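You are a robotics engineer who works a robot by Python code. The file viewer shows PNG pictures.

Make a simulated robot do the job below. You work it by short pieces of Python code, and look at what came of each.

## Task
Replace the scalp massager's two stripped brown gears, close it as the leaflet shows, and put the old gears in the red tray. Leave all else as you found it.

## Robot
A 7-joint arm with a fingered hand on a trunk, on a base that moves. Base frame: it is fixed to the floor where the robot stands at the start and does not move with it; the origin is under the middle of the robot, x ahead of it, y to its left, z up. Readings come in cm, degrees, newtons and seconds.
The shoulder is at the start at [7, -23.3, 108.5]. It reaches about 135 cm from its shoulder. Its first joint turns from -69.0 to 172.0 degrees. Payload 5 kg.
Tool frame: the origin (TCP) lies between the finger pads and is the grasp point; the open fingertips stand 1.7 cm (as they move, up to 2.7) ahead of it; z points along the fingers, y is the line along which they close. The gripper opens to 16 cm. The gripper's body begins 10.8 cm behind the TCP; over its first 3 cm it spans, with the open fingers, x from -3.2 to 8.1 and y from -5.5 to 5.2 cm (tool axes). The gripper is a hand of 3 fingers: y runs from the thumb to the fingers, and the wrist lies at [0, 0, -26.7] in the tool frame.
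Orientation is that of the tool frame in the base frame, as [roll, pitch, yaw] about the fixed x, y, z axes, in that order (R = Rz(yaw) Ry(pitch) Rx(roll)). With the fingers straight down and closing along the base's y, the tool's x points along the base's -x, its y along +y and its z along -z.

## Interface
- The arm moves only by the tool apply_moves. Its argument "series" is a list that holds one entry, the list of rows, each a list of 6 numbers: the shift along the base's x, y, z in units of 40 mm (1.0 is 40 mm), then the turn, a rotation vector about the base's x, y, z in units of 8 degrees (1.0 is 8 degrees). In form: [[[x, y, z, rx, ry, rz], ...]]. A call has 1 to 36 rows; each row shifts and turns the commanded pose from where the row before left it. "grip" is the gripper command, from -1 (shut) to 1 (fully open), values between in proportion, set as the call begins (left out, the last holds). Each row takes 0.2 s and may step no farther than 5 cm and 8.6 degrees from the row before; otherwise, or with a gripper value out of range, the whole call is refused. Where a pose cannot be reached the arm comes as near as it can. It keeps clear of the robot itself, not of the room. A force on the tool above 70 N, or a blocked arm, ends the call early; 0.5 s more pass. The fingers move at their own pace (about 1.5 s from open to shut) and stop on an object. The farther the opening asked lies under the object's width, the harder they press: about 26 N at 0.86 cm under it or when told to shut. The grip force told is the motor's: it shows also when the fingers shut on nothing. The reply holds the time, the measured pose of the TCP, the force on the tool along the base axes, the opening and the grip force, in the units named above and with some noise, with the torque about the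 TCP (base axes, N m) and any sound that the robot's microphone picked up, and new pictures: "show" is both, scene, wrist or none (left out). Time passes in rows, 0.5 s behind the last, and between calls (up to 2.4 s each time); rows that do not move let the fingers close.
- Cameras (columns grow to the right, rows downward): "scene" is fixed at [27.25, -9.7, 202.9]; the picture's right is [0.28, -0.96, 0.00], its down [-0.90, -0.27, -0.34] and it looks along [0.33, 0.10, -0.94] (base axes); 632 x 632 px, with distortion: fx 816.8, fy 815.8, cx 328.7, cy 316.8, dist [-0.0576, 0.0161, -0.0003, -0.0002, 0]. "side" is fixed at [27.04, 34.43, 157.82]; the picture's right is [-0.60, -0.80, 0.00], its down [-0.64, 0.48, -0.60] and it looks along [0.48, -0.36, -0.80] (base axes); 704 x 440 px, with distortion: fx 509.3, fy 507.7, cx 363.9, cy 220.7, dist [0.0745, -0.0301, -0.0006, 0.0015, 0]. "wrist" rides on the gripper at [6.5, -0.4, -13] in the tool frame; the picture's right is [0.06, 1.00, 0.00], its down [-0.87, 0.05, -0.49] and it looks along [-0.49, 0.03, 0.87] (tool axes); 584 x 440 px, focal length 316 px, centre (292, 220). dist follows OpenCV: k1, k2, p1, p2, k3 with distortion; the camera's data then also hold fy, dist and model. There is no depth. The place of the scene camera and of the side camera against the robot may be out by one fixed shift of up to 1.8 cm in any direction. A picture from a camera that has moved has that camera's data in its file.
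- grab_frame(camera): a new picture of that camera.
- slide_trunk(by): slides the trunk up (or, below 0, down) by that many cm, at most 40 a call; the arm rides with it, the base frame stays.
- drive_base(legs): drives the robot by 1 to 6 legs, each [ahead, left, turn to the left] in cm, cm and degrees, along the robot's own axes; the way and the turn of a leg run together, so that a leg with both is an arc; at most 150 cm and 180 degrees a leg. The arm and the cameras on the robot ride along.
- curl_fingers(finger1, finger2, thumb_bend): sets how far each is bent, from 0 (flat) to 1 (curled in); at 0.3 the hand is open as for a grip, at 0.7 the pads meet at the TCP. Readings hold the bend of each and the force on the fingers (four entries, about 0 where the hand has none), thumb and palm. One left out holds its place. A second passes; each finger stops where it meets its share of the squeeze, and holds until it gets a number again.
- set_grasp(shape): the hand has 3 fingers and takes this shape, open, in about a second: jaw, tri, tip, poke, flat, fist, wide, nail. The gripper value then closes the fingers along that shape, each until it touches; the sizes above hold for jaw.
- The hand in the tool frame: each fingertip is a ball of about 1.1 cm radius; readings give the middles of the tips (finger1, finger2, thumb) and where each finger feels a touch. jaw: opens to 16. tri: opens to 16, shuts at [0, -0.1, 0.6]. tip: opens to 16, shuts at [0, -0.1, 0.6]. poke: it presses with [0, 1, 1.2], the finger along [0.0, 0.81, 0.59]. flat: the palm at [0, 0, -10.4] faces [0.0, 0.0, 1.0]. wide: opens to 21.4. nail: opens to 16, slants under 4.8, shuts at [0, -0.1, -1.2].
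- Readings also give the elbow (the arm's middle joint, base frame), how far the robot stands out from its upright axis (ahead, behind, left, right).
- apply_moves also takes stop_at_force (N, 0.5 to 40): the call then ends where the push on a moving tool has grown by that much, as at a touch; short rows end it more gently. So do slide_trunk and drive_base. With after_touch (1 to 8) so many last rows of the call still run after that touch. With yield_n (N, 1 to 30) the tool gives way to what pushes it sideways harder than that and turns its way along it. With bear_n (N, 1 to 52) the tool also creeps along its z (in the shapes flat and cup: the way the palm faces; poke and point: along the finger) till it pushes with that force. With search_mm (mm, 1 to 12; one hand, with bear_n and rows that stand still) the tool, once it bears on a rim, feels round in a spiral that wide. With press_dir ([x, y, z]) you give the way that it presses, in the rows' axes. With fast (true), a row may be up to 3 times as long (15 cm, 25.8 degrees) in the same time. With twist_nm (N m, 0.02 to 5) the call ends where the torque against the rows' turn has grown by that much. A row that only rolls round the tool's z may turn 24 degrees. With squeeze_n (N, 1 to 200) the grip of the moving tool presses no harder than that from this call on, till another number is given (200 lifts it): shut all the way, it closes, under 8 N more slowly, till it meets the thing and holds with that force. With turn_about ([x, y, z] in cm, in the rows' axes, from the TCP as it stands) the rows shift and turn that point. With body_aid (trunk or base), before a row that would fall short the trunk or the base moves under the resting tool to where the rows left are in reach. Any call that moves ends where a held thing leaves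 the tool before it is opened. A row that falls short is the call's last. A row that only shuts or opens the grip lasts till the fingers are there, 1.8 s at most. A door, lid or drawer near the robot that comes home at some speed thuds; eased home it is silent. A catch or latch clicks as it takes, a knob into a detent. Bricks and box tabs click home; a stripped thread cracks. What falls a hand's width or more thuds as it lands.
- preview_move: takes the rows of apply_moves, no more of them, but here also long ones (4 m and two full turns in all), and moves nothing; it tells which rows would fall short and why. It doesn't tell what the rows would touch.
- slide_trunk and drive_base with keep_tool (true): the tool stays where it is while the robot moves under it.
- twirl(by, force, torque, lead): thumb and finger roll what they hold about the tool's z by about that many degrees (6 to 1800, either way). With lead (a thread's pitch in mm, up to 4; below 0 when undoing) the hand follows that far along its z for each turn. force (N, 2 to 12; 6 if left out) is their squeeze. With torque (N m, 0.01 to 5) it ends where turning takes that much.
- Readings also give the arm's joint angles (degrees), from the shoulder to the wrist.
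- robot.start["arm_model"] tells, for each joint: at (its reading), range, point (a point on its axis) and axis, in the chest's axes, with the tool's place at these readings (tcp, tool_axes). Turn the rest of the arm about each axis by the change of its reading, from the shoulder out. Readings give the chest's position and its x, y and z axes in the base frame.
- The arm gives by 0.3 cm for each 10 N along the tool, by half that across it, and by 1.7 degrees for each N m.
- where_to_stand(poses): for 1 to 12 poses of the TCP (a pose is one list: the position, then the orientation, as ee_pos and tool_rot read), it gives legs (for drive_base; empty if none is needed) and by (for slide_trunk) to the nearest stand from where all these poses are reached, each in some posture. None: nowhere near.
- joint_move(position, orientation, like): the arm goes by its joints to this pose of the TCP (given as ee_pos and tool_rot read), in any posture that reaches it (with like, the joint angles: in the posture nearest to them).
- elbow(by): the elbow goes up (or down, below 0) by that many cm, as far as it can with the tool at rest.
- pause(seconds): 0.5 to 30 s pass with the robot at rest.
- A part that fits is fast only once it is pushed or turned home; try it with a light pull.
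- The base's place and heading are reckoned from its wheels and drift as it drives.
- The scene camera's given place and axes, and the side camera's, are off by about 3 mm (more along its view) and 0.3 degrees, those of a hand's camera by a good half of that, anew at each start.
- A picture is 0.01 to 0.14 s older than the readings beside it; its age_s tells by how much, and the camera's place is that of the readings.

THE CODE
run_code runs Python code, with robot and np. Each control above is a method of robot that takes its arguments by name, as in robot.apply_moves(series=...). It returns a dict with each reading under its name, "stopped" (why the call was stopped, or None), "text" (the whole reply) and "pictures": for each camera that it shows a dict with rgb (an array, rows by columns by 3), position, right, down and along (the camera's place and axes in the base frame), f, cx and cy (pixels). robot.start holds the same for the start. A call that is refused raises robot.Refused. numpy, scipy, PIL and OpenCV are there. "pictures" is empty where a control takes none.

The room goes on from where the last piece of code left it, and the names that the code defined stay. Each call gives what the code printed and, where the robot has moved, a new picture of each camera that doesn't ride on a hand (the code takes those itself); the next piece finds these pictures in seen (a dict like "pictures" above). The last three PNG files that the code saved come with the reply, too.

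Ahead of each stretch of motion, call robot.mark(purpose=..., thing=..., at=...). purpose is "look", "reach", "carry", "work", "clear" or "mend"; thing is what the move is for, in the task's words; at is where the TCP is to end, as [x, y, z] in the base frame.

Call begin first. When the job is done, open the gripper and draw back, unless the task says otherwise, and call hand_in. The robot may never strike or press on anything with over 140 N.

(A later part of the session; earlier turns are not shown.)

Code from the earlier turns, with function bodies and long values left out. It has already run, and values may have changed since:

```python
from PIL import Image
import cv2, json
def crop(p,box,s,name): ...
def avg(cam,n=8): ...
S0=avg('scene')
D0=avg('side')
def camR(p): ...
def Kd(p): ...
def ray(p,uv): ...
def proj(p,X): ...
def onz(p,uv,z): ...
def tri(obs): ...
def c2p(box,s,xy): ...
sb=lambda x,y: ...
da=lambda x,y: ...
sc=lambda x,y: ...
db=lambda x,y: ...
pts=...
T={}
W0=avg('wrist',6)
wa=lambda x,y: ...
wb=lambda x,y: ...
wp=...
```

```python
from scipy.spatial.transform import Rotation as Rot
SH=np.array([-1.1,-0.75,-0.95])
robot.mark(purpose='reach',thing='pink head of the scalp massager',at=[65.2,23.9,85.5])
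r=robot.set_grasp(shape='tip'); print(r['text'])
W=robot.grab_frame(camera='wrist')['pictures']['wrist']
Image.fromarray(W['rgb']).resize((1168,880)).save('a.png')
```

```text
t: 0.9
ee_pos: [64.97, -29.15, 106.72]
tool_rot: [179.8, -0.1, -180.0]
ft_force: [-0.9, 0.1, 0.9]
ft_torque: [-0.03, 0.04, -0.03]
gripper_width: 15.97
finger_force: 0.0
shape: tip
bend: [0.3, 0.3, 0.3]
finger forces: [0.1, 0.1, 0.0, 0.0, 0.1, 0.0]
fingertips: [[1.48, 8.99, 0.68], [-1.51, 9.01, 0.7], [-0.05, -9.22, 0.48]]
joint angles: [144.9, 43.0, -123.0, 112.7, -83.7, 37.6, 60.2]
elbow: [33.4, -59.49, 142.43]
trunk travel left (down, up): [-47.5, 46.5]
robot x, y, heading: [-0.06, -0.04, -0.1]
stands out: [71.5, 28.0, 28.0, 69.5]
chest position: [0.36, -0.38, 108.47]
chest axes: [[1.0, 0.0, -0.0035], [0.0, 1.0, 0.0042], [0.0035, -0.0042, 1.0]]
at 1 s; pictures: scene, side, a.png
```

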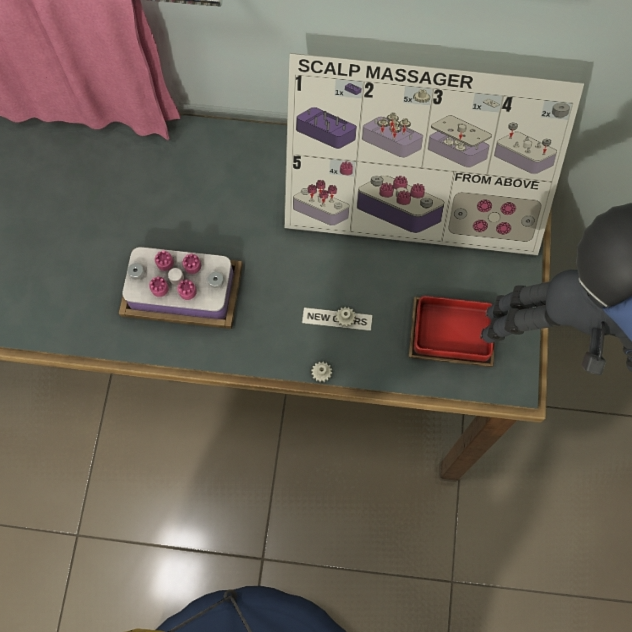

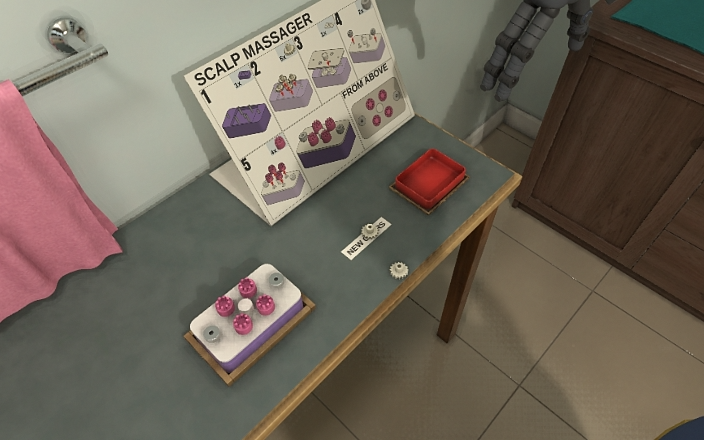

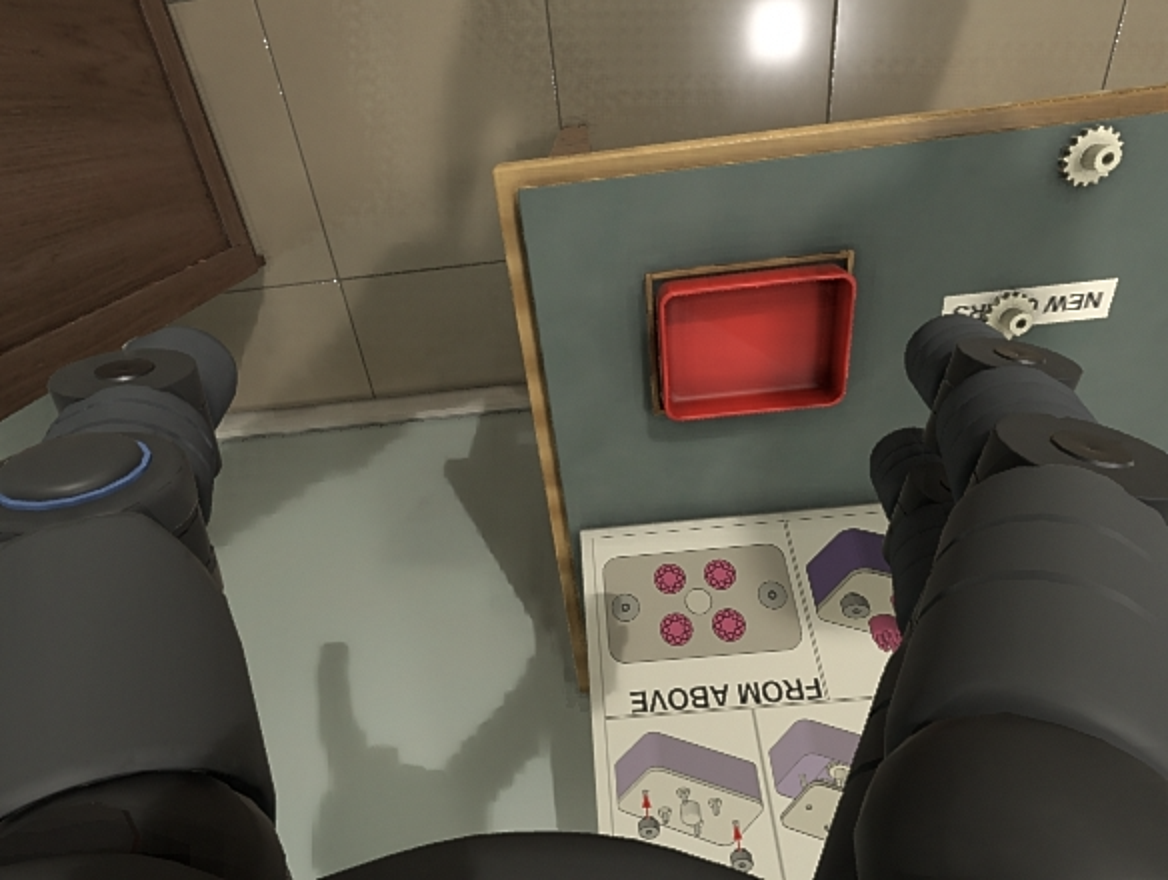

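```python
for i in range(3):
    w=robot.grab_frame(camera='wrist')['pictures']['wrist']; print(w['position'],w['along'],w['right'])
def Rof(rpy): return Rot.from_euler('xyz',rpy,degrees=True)
def Ryaw(a): return Rot.from_euler('z',a,degrees=True)*Rof([180,0,180])
CMD={'p':np.array([65.04,-29.1,106.76]),'R':Rof([179.8,-0.1,-180.0])}
LAST={'r':r}
def path_rows(wps,R1=None,vmax=4.0,wmax=8.0,rad=3.0,rspan=(0,1),nmin=2,p0=None,R0=None):
    p0=CMD['p'] if p0 is None else p0; R0=CMD['R'] if R0 is None else R0
    R1=R0 if R1 is None else R1
    P=[np.array(p0,float)]+[np.array(w,float) for w in wps]
    pts=[P[0]]
    for i in range(1,len(P)-1):
        a,b,c=P[i-1],P[i],P[i+1]
        la,lc=np.linalg.norm(b-a),np.linalg.norm(c-b)
        if la<1e-6 or lc<1e-6: continue
        s=b+(a-b)/la*min(rad,la*.5); e=b+(c-b)/lc*min(rad,lc*.5)
        for t in np.linspace(0,1,12): pts.append((1-t)**2*s+2*t*(1-t)*b+t*t*e)
    pts.append(P[-1]); pts=np.array(pts)
    L=np.r_[0,np.cumsum(np.linalg.norm(np.diff(pts,axis=0),axis=1))]
    rv=(R1*R0.inv()).as_rotvec(degrees=True)
    for n in range(nmin,200):
        t=np.linspace(0,1,n+1); a=0.25
        s=np.where(t<a,t*t/(2*a),np.where(t>1-a,1-a-(1-t)**2/(2*a),t-a/2))/(1-a)
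        Q=np.array([np.interp(s*L[-1],L,pts[:,k]) for k in range(3)]).T if L[-1]>1e-9 else np.tile(pts[0],(n+1,1))
        f=np.clip((s-rspan[0])/(rspan[1]-rspan[0]),0,1)
        d=np.diff(Q,axis=0); dr=np.outer(np.diff(f),rv)
        if np.linalg.norm(d,axis=1).max()<=vmax and np.linalg.norm(dr,axis=1).max()<=wmax: break
    return np.c_[d/4,dr/8],P[-1],R1
def brief(r):
    ks=['t','ee_pos','tool_rot','ft_force','ft_torque','gripper_width','finger_force','finger forces','fingertips']
    print(' | '.join(f"{k}={r.get(k)}" for k in ks))
    known=set(ks)|{'shape','bend','joint angles','elbow','trunk travel left (down, up)','robot x, y, heading','stands out','chest position','chest axes'}
    for l in r['text'].split('\n'):
        if l.split(':')[0] not in known and l.strip(): print('   >>',l)
    if r['stopped']: print('   STOPPED:',r['stopped'])
def run(rows,quiet=False,**kw):
    rows=np.array(rows,float).reshape(-1,6)
    r=robot.apply_moves(series=[rows.tolist()],**kw); LAST['r']=r
    CMD['p']=CMD['p']+rows[:,:3].sum(0)*4
    for q in rows: CMD['R']=Rot.from_rotvec(q[3:]*8,degrees=True)*CMD['R']
    if not quiet: brief(r)
    return r
def go(wps,yaw=None,R1=None,vmax=4.0,wmax=8.0,rad=3.0,rspan=(0,1),nmin=2,hold=0,**kw):
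    if yaw is not None: R1=Ryaw(yaw)
    rows,_,_=path_rows(wps,R1,vmax,wmax,rad,rspan,nmin)
    if hold: rows=np.r_[rows,np.zeros((hold,6))]
    assert len(rows)<=36,len(rows)
    return run(rows,**kw)
def g_of(w): return w/8.0-1
for yaw in (65,-45,10,100,-80):
    rows,_,_=path_rows([[65.2,23.9,97],[65.2,23.9,85.5]],Ryaw(yaw))
    print(yaw,len(rows),robot.preview_move(series=[rows.tolist()])['text'])
```

```text
[ 58.41 -29.39 119.76] [ 0.4884  0.0335 -0.8719] [-0.0638  0.9979  0.0026]
[ 58.41 -29.39 119.76] [ 0.4884  0.0335 -0.8719] [-0.0638  0.9979  0.0026]
[ 58.41 -29.39 119.76] [ 0.4884  0.0335 -0.8719] [-0.0638  0.9979  0.0026]
65 22 every row is in reach
fingertips at the last pose, as now bent (base frame): [[56.2, 26.5, 84.9], [57.5, 29.3, 84.9], [73.4, 20.2, 85.2]]
-45 22 every row is in reach
fingertips at the last pose, as now bent (base frame): [[70.3, 31.5, 84.9], [72.5, 29.4, 84.9], [58.5, 17.6, 85.2]]
10 22 every row is in reach
fingertips at the last pose, as now bent (base frame): [[62.0, 32.7, 84.9], [64.9, 33.2, 84.9], [66.6, 15.0, 85.2]]
100 22 every row is in reach
fingertips at the last pose, as now bent (base frame): [[56.4, 21.1, 84.9], [55.9, 24.0, 84.9], [74.1, 25.7, 85.2]]
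-80 22 would fall short: row 21 (row 21: joint 5, 7 at its end (1 is at the shoulder); short by 0.8 cm and 1.0 degrees; another posture of the arm reaches the last pose; with body_aid the robot looks for a place from which the rows are in reach)
fingertips at the last pose, as now bent (base frame): [[73.6, 27.1, 84.9], [74.2, 24.2, 84.9], [56.0, 22.5, 85.2]]
at 1 s; pictures: scene, side
```

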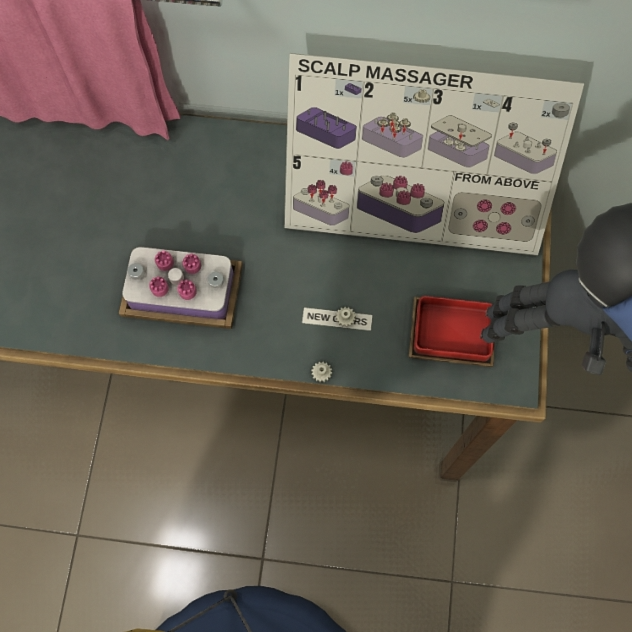

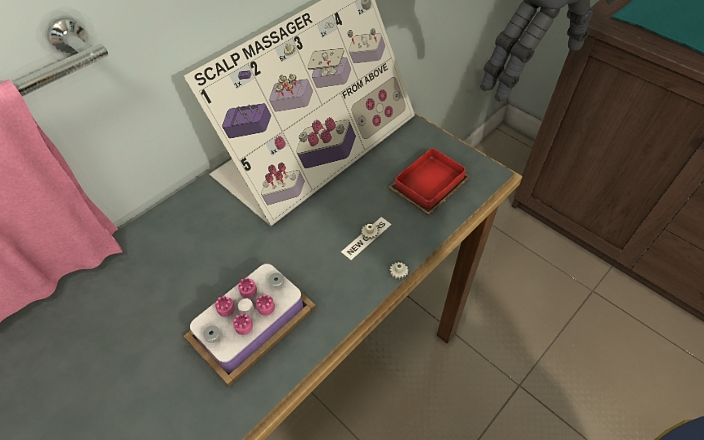

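```python
robot.mark(purpose='reach',thing='pink head (near right) of the scalp massager',at=[65.2,23.9,85.5])
r=go([[65.2,15,102],[65.2,23.9,95]],yaw=65,rad=12,grip=g_of(4.2))
print(r['joint angles'],r['bend'],r['chest position'])
V={}
def shot(name,n=4,save=None):
    p=avg('wrist',n); p['cmd']=(CMD['p'].copy(),CMD['R']); p['r']={k:v for k,v in LAST['r'].items() if k not in('pictures','text')}; V[name]=p
    if save: Image.fromarray(p['rgb']).resize((1168,880),Image.BICUBIC).save(save)
    return p
shot('a1',save='a.png')
```

```text
t=5.7 | ee_pos=[64.95, 24.24, 95.12] | tool_rot=[-179.8, -0.1, -115.1] | ft_force=[-0.5, 0.1, 0.1] | ft_torque=[-0.01, -0.01, 0.0] | gripper_width=4.31 | finger_force=0.0 | finger forces=[0.0, 0.0, 0.0, 0.1, 0.1, 0.0] | fingertips=[[1.55, 3.08, 0.58], [-1.51, 3.03, 0.6], [-0.01, -3.31, 0.55]]
   >> joints allow a turn about the tool's z of: [140.0, -140.0]
[131.8, -4.4, -113.9, 95.4, -58.6, 38.8, 36.9] [0.6, 0.6, 0.59] [0.52, -0.05, 108.38]
at 6 s; pictures: scene, side, a.png
```

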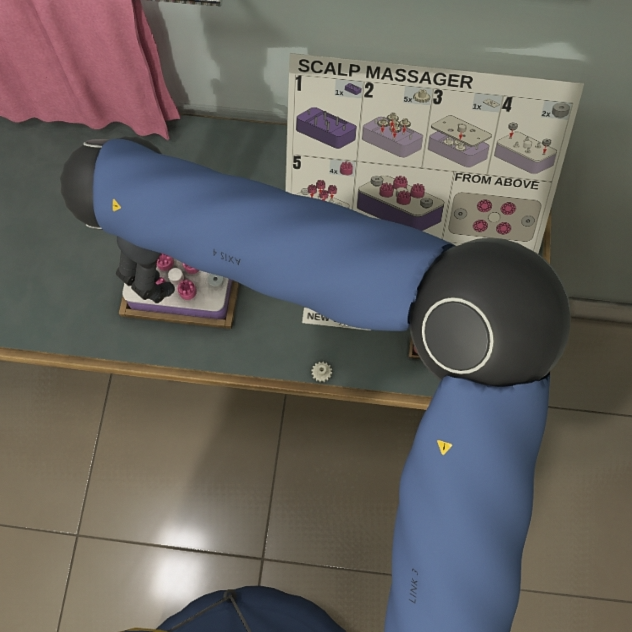

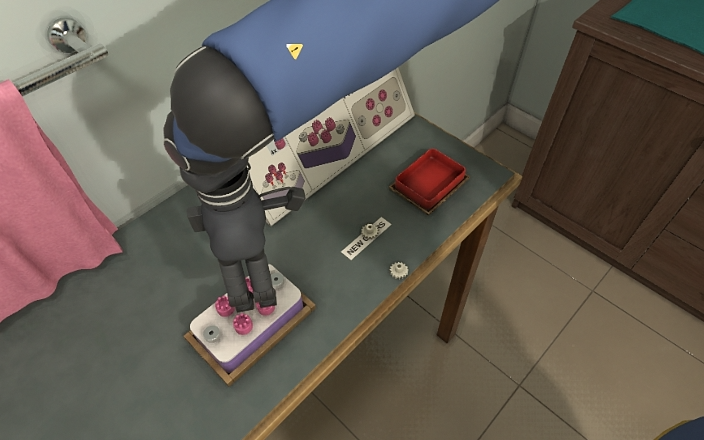

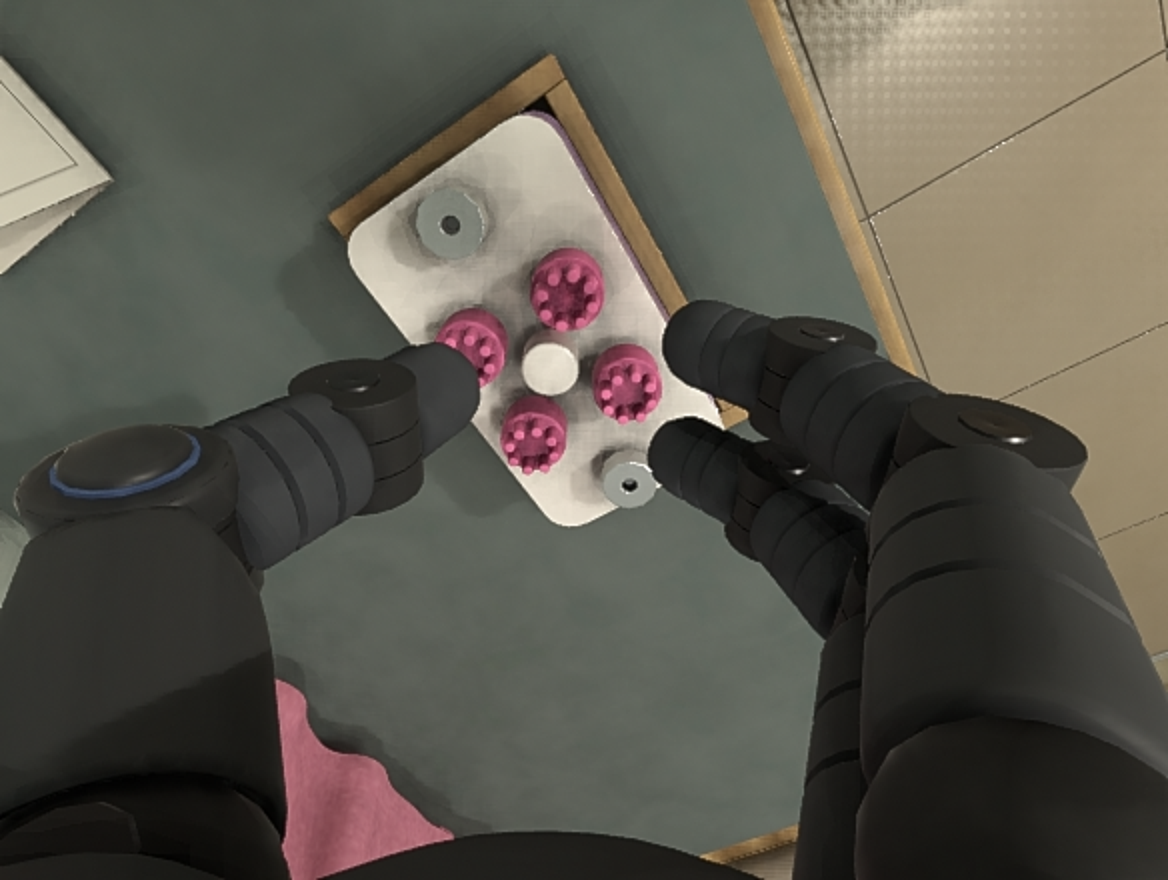

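```python
p=V['a1']; print({a:b for a,b in p.items() if a not in('rgb','r')})
crop(p,(160,40,380,270),5.5,'a.png')
crop(p,(195,80,325,200),9,'b.png')
D1=avg('side',6); crop(D1,(175,170,325,390),5,'c.png')
```

```text
{'position': array([ 62.61,  18.39, 108.27]), 'right': array([-0.9303,  0.3669, -0.001 ]), 'down': array([0.3197, 0.8118, 0.4887]), 'along': array([ 0.1801,  0.4543, -0.8724]), 'f': 315.7, 'cx': 292.0, 'cy': 220.0, 'age_s': 0.031, 'cmd': (array([65.2, 23.9, 95. ]), Rotation.from_matrix(array([[-4.22618262e-01, -9.06307787e-01, -1.09559468e-16],
                            [-9.06307787e-01,  4.22618262e-01,  5.10986669e-17],
                            [-9.28763380e-21,  1.20889829e-16, -1.00000000e+00]])))}
at 6 s; pictures: a.png, b.png, c.png
```

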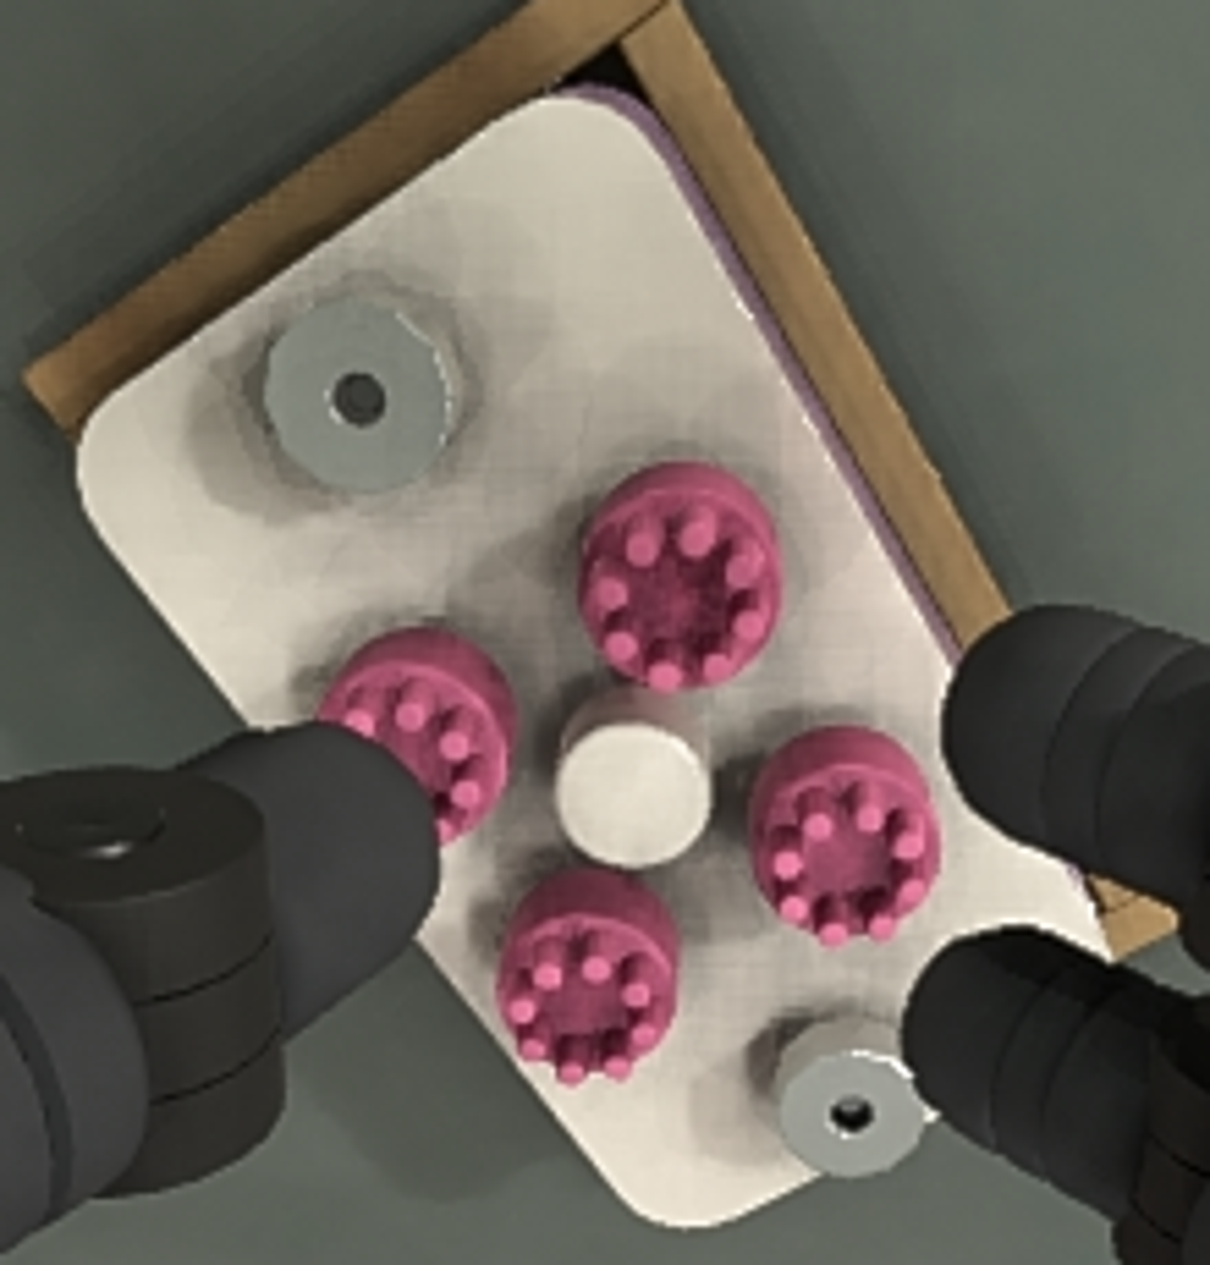

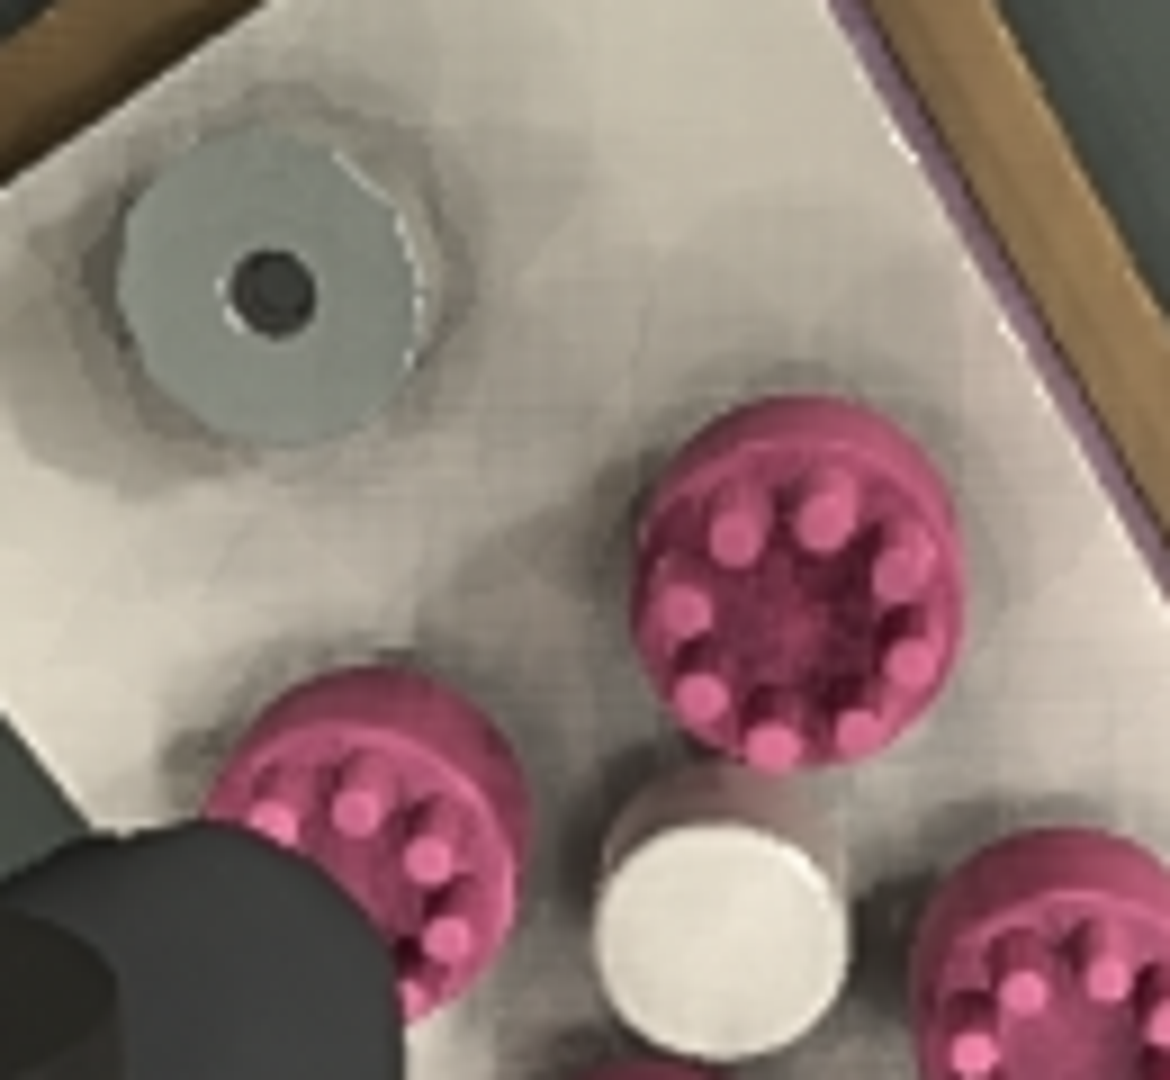

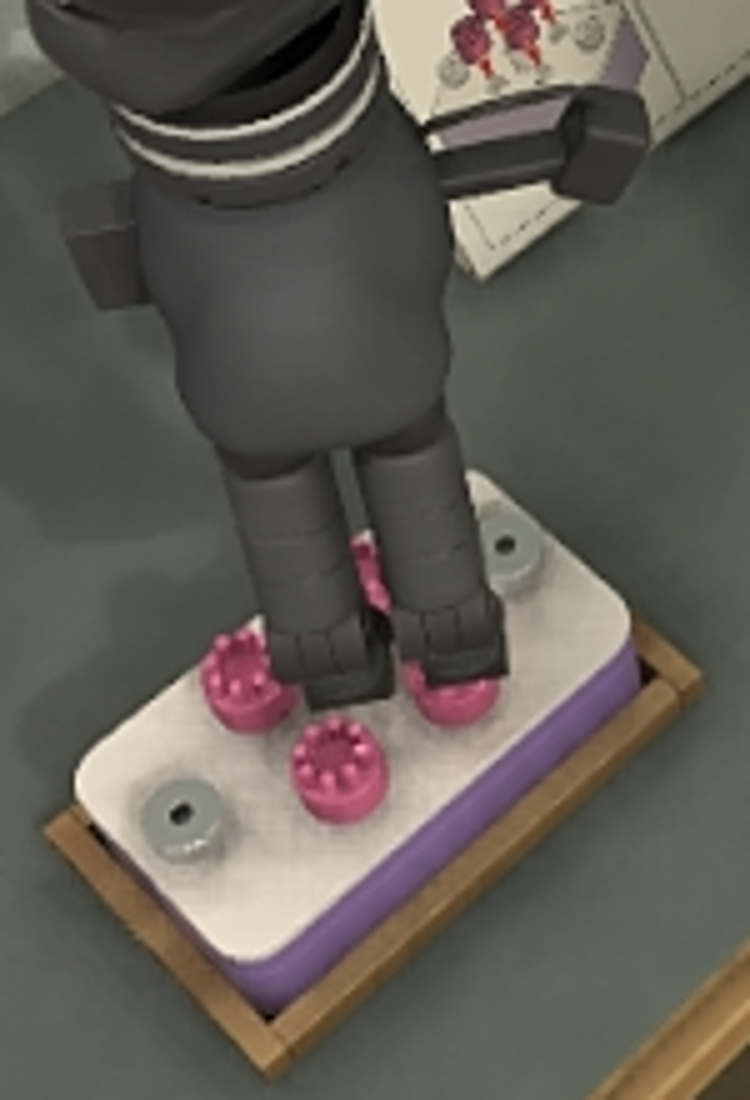

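```python
from scipy.optimize import least_squares
w1=lambda x,y:c2p((160,40),5.5,(x,y)); w1b=lambda x,y:c2p((195,80),9,(x,y))
OBS=[]
for k in ['nutL','nutR','knob','g1','g2','lab1','lab2','lab3','lab4','frNL','frNR','trayNL','trayNR']:
    OBS+= [('S',k,pts[k][0],0.4),('D',k,pts[k][1],0.4)]
for k,uv in wp.items(): OBS.append(('W0',k,uv,0.5))
OBS+=[('a1','nutR',w1b(272,292),0.3),('a1','nutL',w1(851,1114),0.3),('a1','knob',w1b(720,940),0.3),('a1','frNR',np.array([553/2-.5,55/2-.5]),1.0)]
OBS+=[('S','frFR',sb(1095,248),0.6),('a1','frFR',w1(22,376),0.6)]
W0['r']={'ee_pos':robot.start['ee_pos'],'tool_rot':robot.start['tool_rot']}; V['W0']=W0
def adj(p,dp,dr):
    q=dict(p); R=Rot.from_rotvec(dr,degrees=True).as_matrix()
    q['position']=p['position']+dp
    for k in('right','down','along'): q[k]=R@p[k]
    return q
def orth(p):
    U,_,Vt=np.linalg.svd(camR(p)); R=U@Vt; q=dict(p); q['right'],q['down'],q['along']=R; return q
def wadj(p,m,n=np.zeros(6)):
    Rt=Rof(p['r']['tool_rot']).as_matrix()
    return adj(orth(p),Rt@m[:3]+n[:3],Rt@m[3:]+n[3:])
def bundle(OBS):
    views=sorted({o[0] for o in OBS}-{'S','D'}); names=sorted({o[1] for o in OBS})
    def unpack(x):
        C={'S':adj(orth(S0),x[:3]+x[3:6],x[6:9]),'D':adj(orth(D0),x[:3]+x[9:12],x[12:15])}
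        for i,v in enumerate(views): C[v]=wadj(V[v],x[15:21],x[21+6*i:27+6*i])
        X=dict(zip(names,x[21+6*len(views):].reshape(-1,3))); return C,X
    def res(x):
        C,X=unpack(x); e=[(proj(C[v],X[k])-uv)/s for v,k,uv,s in OBS]
        pr=[x[:3]/1.5,x[3:6]/.3,x[6:9]/.3,x[9:12]/.3,x[12:15]/.3,x[15:18]/.17,x[18:21]/.17]
        for i in range(len(views)): pr+=[x[21+6*i:24+6*i]/.08,x[24+6*i:27+6*i]/.12]
        return np.concatenate(e+pr)
    x0=np.r_[SH,np.zeros(18+6*len(views)),np.concatenate([T.get(k,np.array([67,26,82.]))+SH for k in names])]
    s=least_squares(res,x0,loss='soft_l1'); C,X=unpack(s.x)
    return C,X,s
C,X,s=bundle(OBS); print(s.cost,s.x[:21].round(2).reshape(-1,3))
for k in X: print(k,X[k].round(2))
for v,k,uv,_ in OBS:
    e=proj(C[v],X[k])-uv
    if np.abs(e).max()>.6: print(v,k,e.round(2))
```

```text
6.969028257812154 [[-0.81 -0.23 -0.6 ]
 [-0.02 -0.07  0.01]
 [-0.09  0.17 -0.01]
 [-0.01  0.06 -0.03]
 [ 0.22 -0.09 -0.35]
 [-0.08  0.15 -0.01]
 [-0.01 -0.05  0.02]]
frFR [74.52 18.98 79.98]
frNL [60.02 34.83 80.23]
frNR [63.28 17.01 79.85]
g1 [70.33  0.09 80.36]
g2 [60.41  1.16 80.29]
knob [67.3  26.96 85.36]
lab1 [70.11  7.05 78.55]
lab2 [71.9  -3.96 78.71]
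lab3 [69.35 -4.45 78.55]
lab4 [67.44  6.55 78.6 ]
nutL [66.24 33.26 85.31]
nutR [68.44 20.72 85.21]
trayNL [ 66.68 -11.39  79.04]
trayNR [ 69.01 -24.54  78.79]
a1 frNR [-0.7  -0.67]
at 6 s; pictures: none, as the robot has not moved
```

```python
MC=(X['nutL']+X['nutR']+X['knob'])/3; d=X['nutL']-X['nutR']; MY=np.degrees(np.arctan2(d[1],d[0]))
print(MC,MY,np.linalg.norm(d))
def L(u,v,z=0):
    a=np.radians(MY); return np.array([MC[0]+u*np.cos(a)+v*np.sin(a),MC[1]+u*np.sin(a)-v*np.cos(a),z])
def toL(P):
    a=np.radians(MY); d=np.array(P[:2])-MC[:2]; return np.array([d[0]*np.cos(a)+d[1]*np.sin(a),d[0]*np.sin(a)-d[1]*np.cos(a)])
def circ(c,r,n=48):
    t=np.linspace(0,2*np.pi,n+1); return np.array(c)+np.c_[r*np.cos(t),r*np.sin(t),0*t]
def overlay(p,box,s,curves,name,pts_=()):
    im=np.array(Image.fromarray(p['rgb']).crop(box).resize((int((box[2]-box[0])*s),int((box[3]-box[1])*s)),Image.BICUBIC))
    cols=[(0,255,0),(0,255,255),(255,255,0),(0,80,255),(255,120,0)]
    for c in curves:
        col=0
        if isinstance(c,tuple): c,col=c
        uv=(proj(p,c).reshape(-1,2)+.5-box[:2])*s
        cv2.polylines(im,[np.round(uv*16).astype(np.int32)],False,cols[col],1,cv2.LINE_AA,4)
    for c in pts_:
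        uv=(proj(p,c)+.5-box[:2])*s; cv2.drawMarker(im,tuple(int(round(a)) for a in uv),(255,0,0),cv2.MARKER_CROSS,12,1)
    Image.fromarray(im).save(name)
def rrect(a,b,r,z):
    o=[]
    for k,(su,sv) in enumerate([(1,1),(-1,1),(-1,-1),(1,-1)]):
        for t in np.radians(np.linspace(90*k,90*k+90,8)): o.append(L(su*(a-r)+r*np.cos(t),sv*(b-r)+r*np.sin(t),z))
    return np.array(o+[o[0]])
# bristle tip rings
bNR=[(735,540),(825,520),(900,573),(912,662),(858,733),(773,748),(702,698),(687,610)]
bNL=[(820,826),(869,816),(909,843),(911,892),(880,928),(834,934),(793,908),(786,861)]
bFL=[(548,974),(596,968),(637,994),(643,1036),(617,1070),(571,1072),(532,1048),(522,1009)]
for z in (86.2,86.6,87.0):
    print(z,[ (toL(np.mean([onz(C['a1'],f(*q),z) for q in b],0)).round(2)) for b,f in((bNR,w1b),(bNL,w1),(bFL,w1))])
H=2.24
def model(zl=83.6,zb=84.2,zt=85.7,zs=86.5,rh=1.36):
    cv=[(rrect(8,4.7,1.5,zl),0)]
    for su in(1,-1):
        cv+=[(circ(L(su*6.37,0,85.27),1.2),1),(circ(L(su*6.37,0,zl),1.2),2)]
        for sv in(1,-1): cv+=[(circ(L(su*H,sv*H,zt),rh),1),(circ(L(su*H,sv*H,zb),rh),2),(circ(L(su*H,sv*H,zs),.9),3)]
    cv+=[(circ(L(0,0,85.3),1.1),1),(circ(L(0,0,zl),1.1),2)]
    return cv
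overlay(C['a1'],(160,40,380,270),5.5,model(),'a.png')
overlay(C['D'],(175,250,325,390),8,model(),'b.png')
```

```text
[67.32746056 26.97861831 85.29213843] 99.96148938128687 12.728390203565366
86.2 [array([-2.13, -2.2 ]), array([ 2.36, -2.19]), array([2.36, 2.33])]
86.6 [array([-2.23, -2.28]), array([ 2.18, -2.26]), array([2.18, 2.17])]
87.0 [array([-2.32, -2.35]), array([ 2.  , -2.33]), array([2.  , 2.02])]
at 6 s; pictures: a.png, b.png
```

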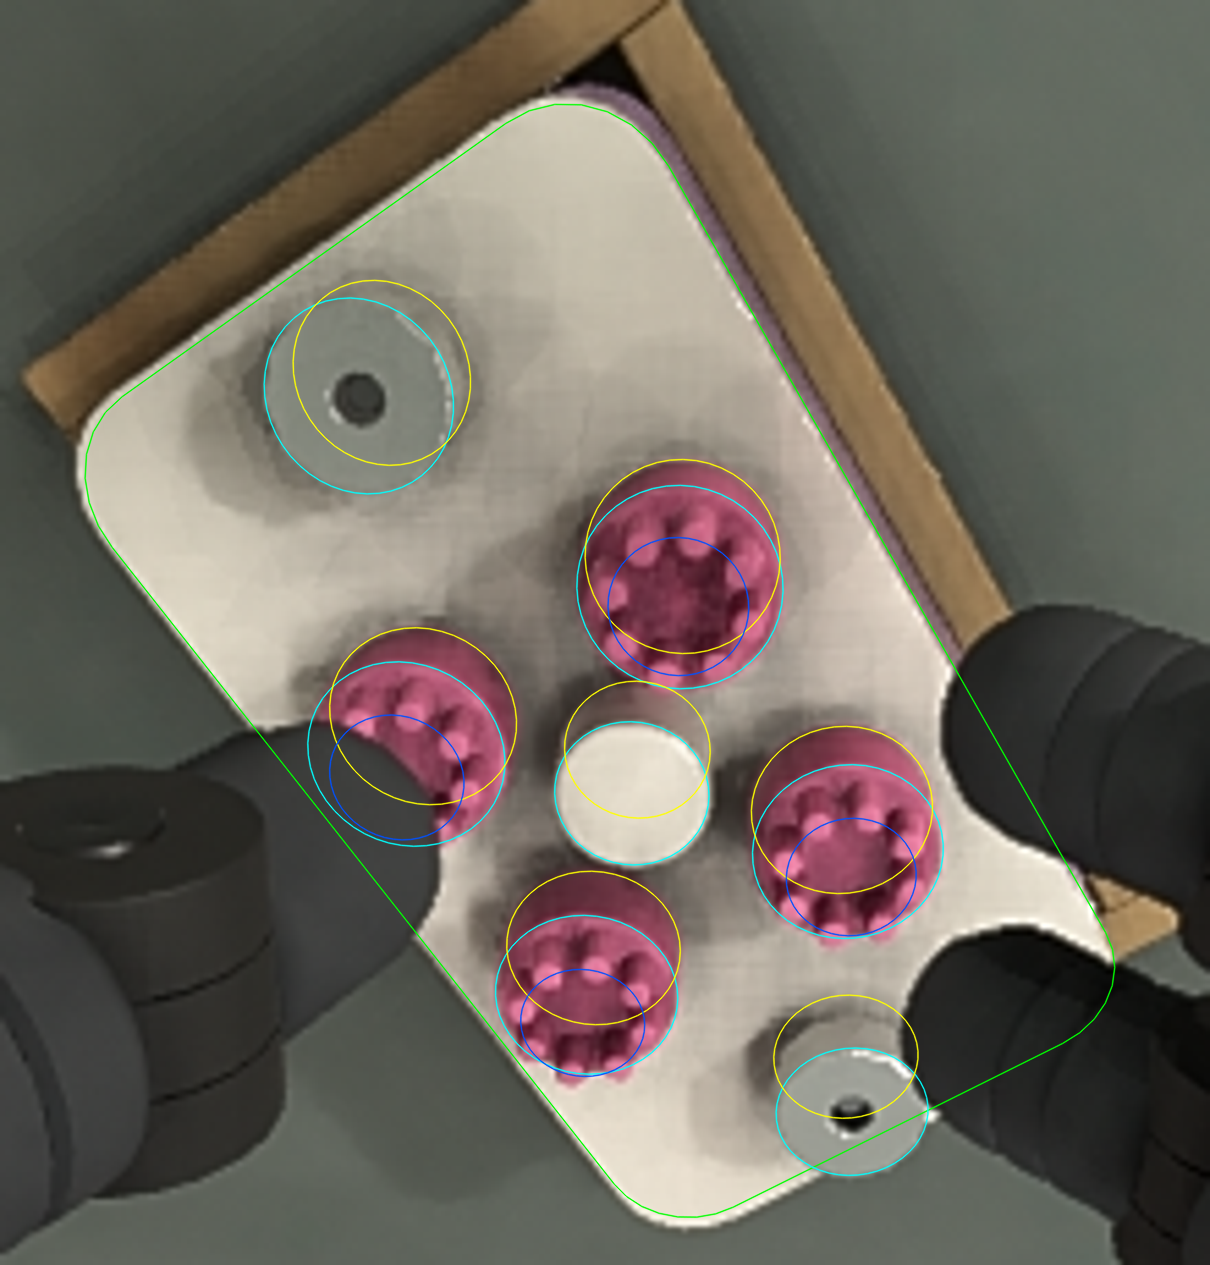

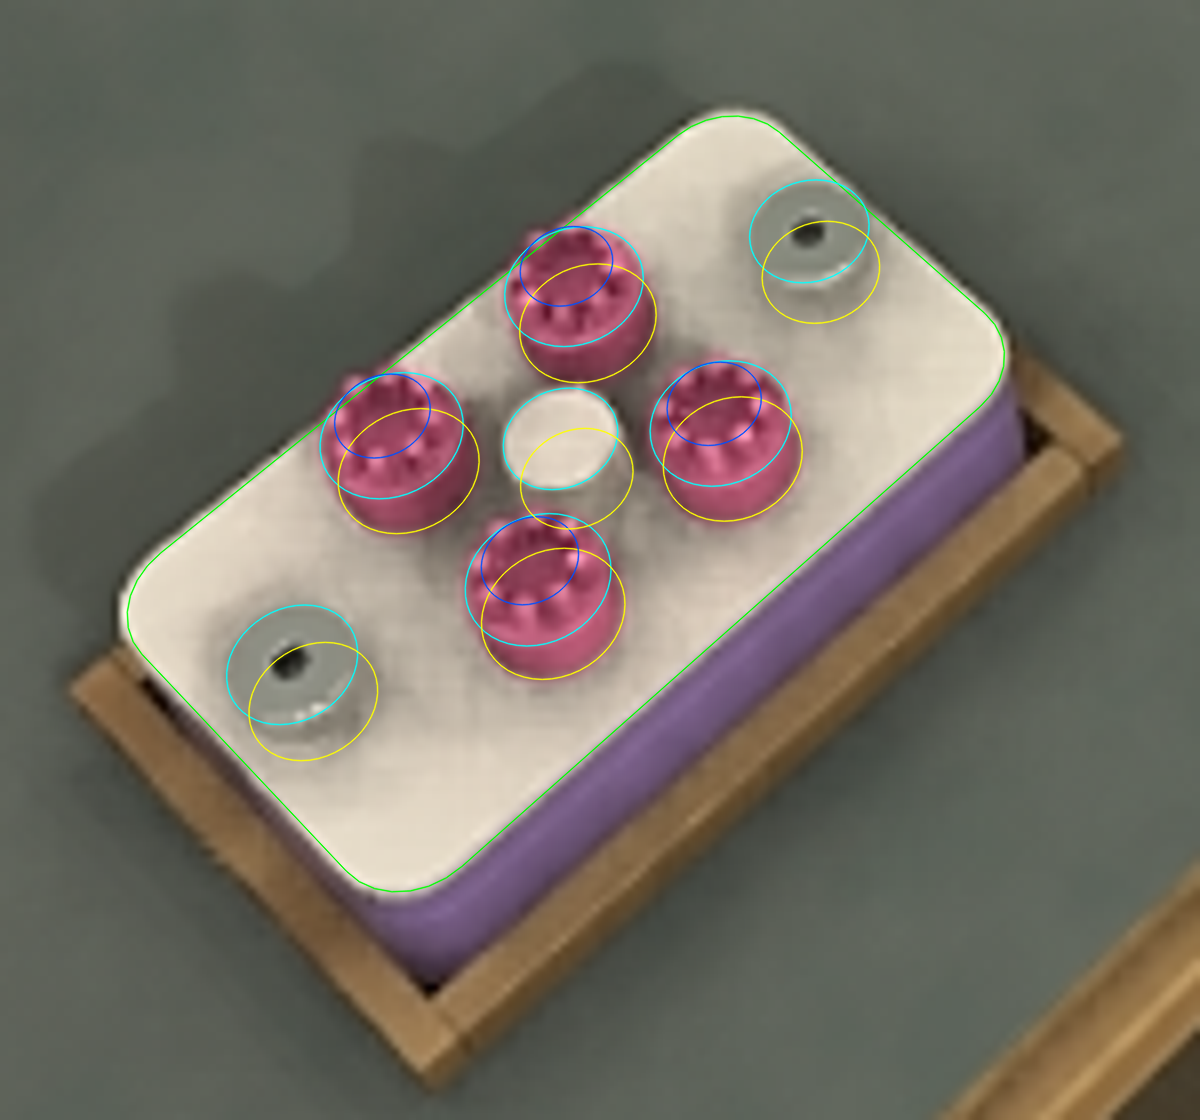

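```python
def toolcam(p):
    Rt=Rof(p['r']['tool_rot']).as_matrix(); t=np.array(p['r']['ee_pos']); q=dict(p)
    q['position']=Rt.T@(p['position']-t)
    for k in('right','down','along'): q[k]=Rt.T@p[k]
    return q
TC=toolcam(orth(V['a1'])); print(TC['position'],camR(TC))
TC0=toolcam(orth(W0)); print(TC0['position'],camR(TC0))
def onx(p,uv,x):
    v=ray(p,uv); return p['position']+v*(x-p['position'][0])/v[0]
for x in (1.0,1.2,1.4):
    print(x,'thumb',onx(TC,(352/2,382/2),x).round(2),onx(TC,(125/2,462/2),x+.3).round(2),'f1',onx(TC,(822/2,335/2),1.5+x).round(2),onx(TC,(995/2,425/2),1.7+x).round(2))
def sph(p,c,r):
    c=np.array(c,float); d=c-p['position']; D=np.linalg.norm(d); d/=D
    a=np.cross(d,[0.3,0.5,0.8]);a/=np.linalg.norm(a);b=np.cross(d,a); t=np.linspace(0,2*np.pi,41)
    return c-d*r*r/D+r*np.sqrt(1-r*r/D/D)*(np.outer(np.cos(t),a)+np.outer(np.sin(t),b))
ft=V['a1']['r']['fingertips']
overlay(TC,(100,130,480,330),3.4,[sph(TC,f,1.1) for f in ft]+[(sph(TC,f,1.0),1) for f in ft],'a.png',ft)
crop(S0,(470,260,632,385),7,'b.png'); crop(D0,(470,0,610,110),8,'c.png')
```

```text
[  6.31314561  -0.4083971  -13.13765597] [[ 0.06235289  0.9980513  -0.00239231]
 [-0.86986835  0.0531692  -0.49041013]
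 [-0.48932727  0.03265948  0.87148849]]
[  6.67294094  -0.1041376  -13.13881709] [[ 0.06312126  0.99799704  0.0041981 ]
 [-0.86832946  0.05699262 -0.49270254]
 [-0.49195494  0.02745468  0.87018767]]
1.0 thumb [ 1.   -4.57 -1.86] [ 1.3  -6.54 -5.54] f1 [ 2.5   4.34 -1.83] [ 2.7   5.34 -5.7 ]
1.2 thumb [ 1.2  -4.42 -2.29] [ 1.5  -6.3  -5.84] f1 [ 2.7   4.09 -2.43] [ 2.9   5.02 -6.11]
1.4 thumb [ 1.4  -4.26 -2.71] [ 1.7  -6.05 -6.15] f1 [ 2.9   3.84 -3.02] [ 3.1   4.7  -6.52]
at 6 s; pictures: a.png, b.png, c.png
```

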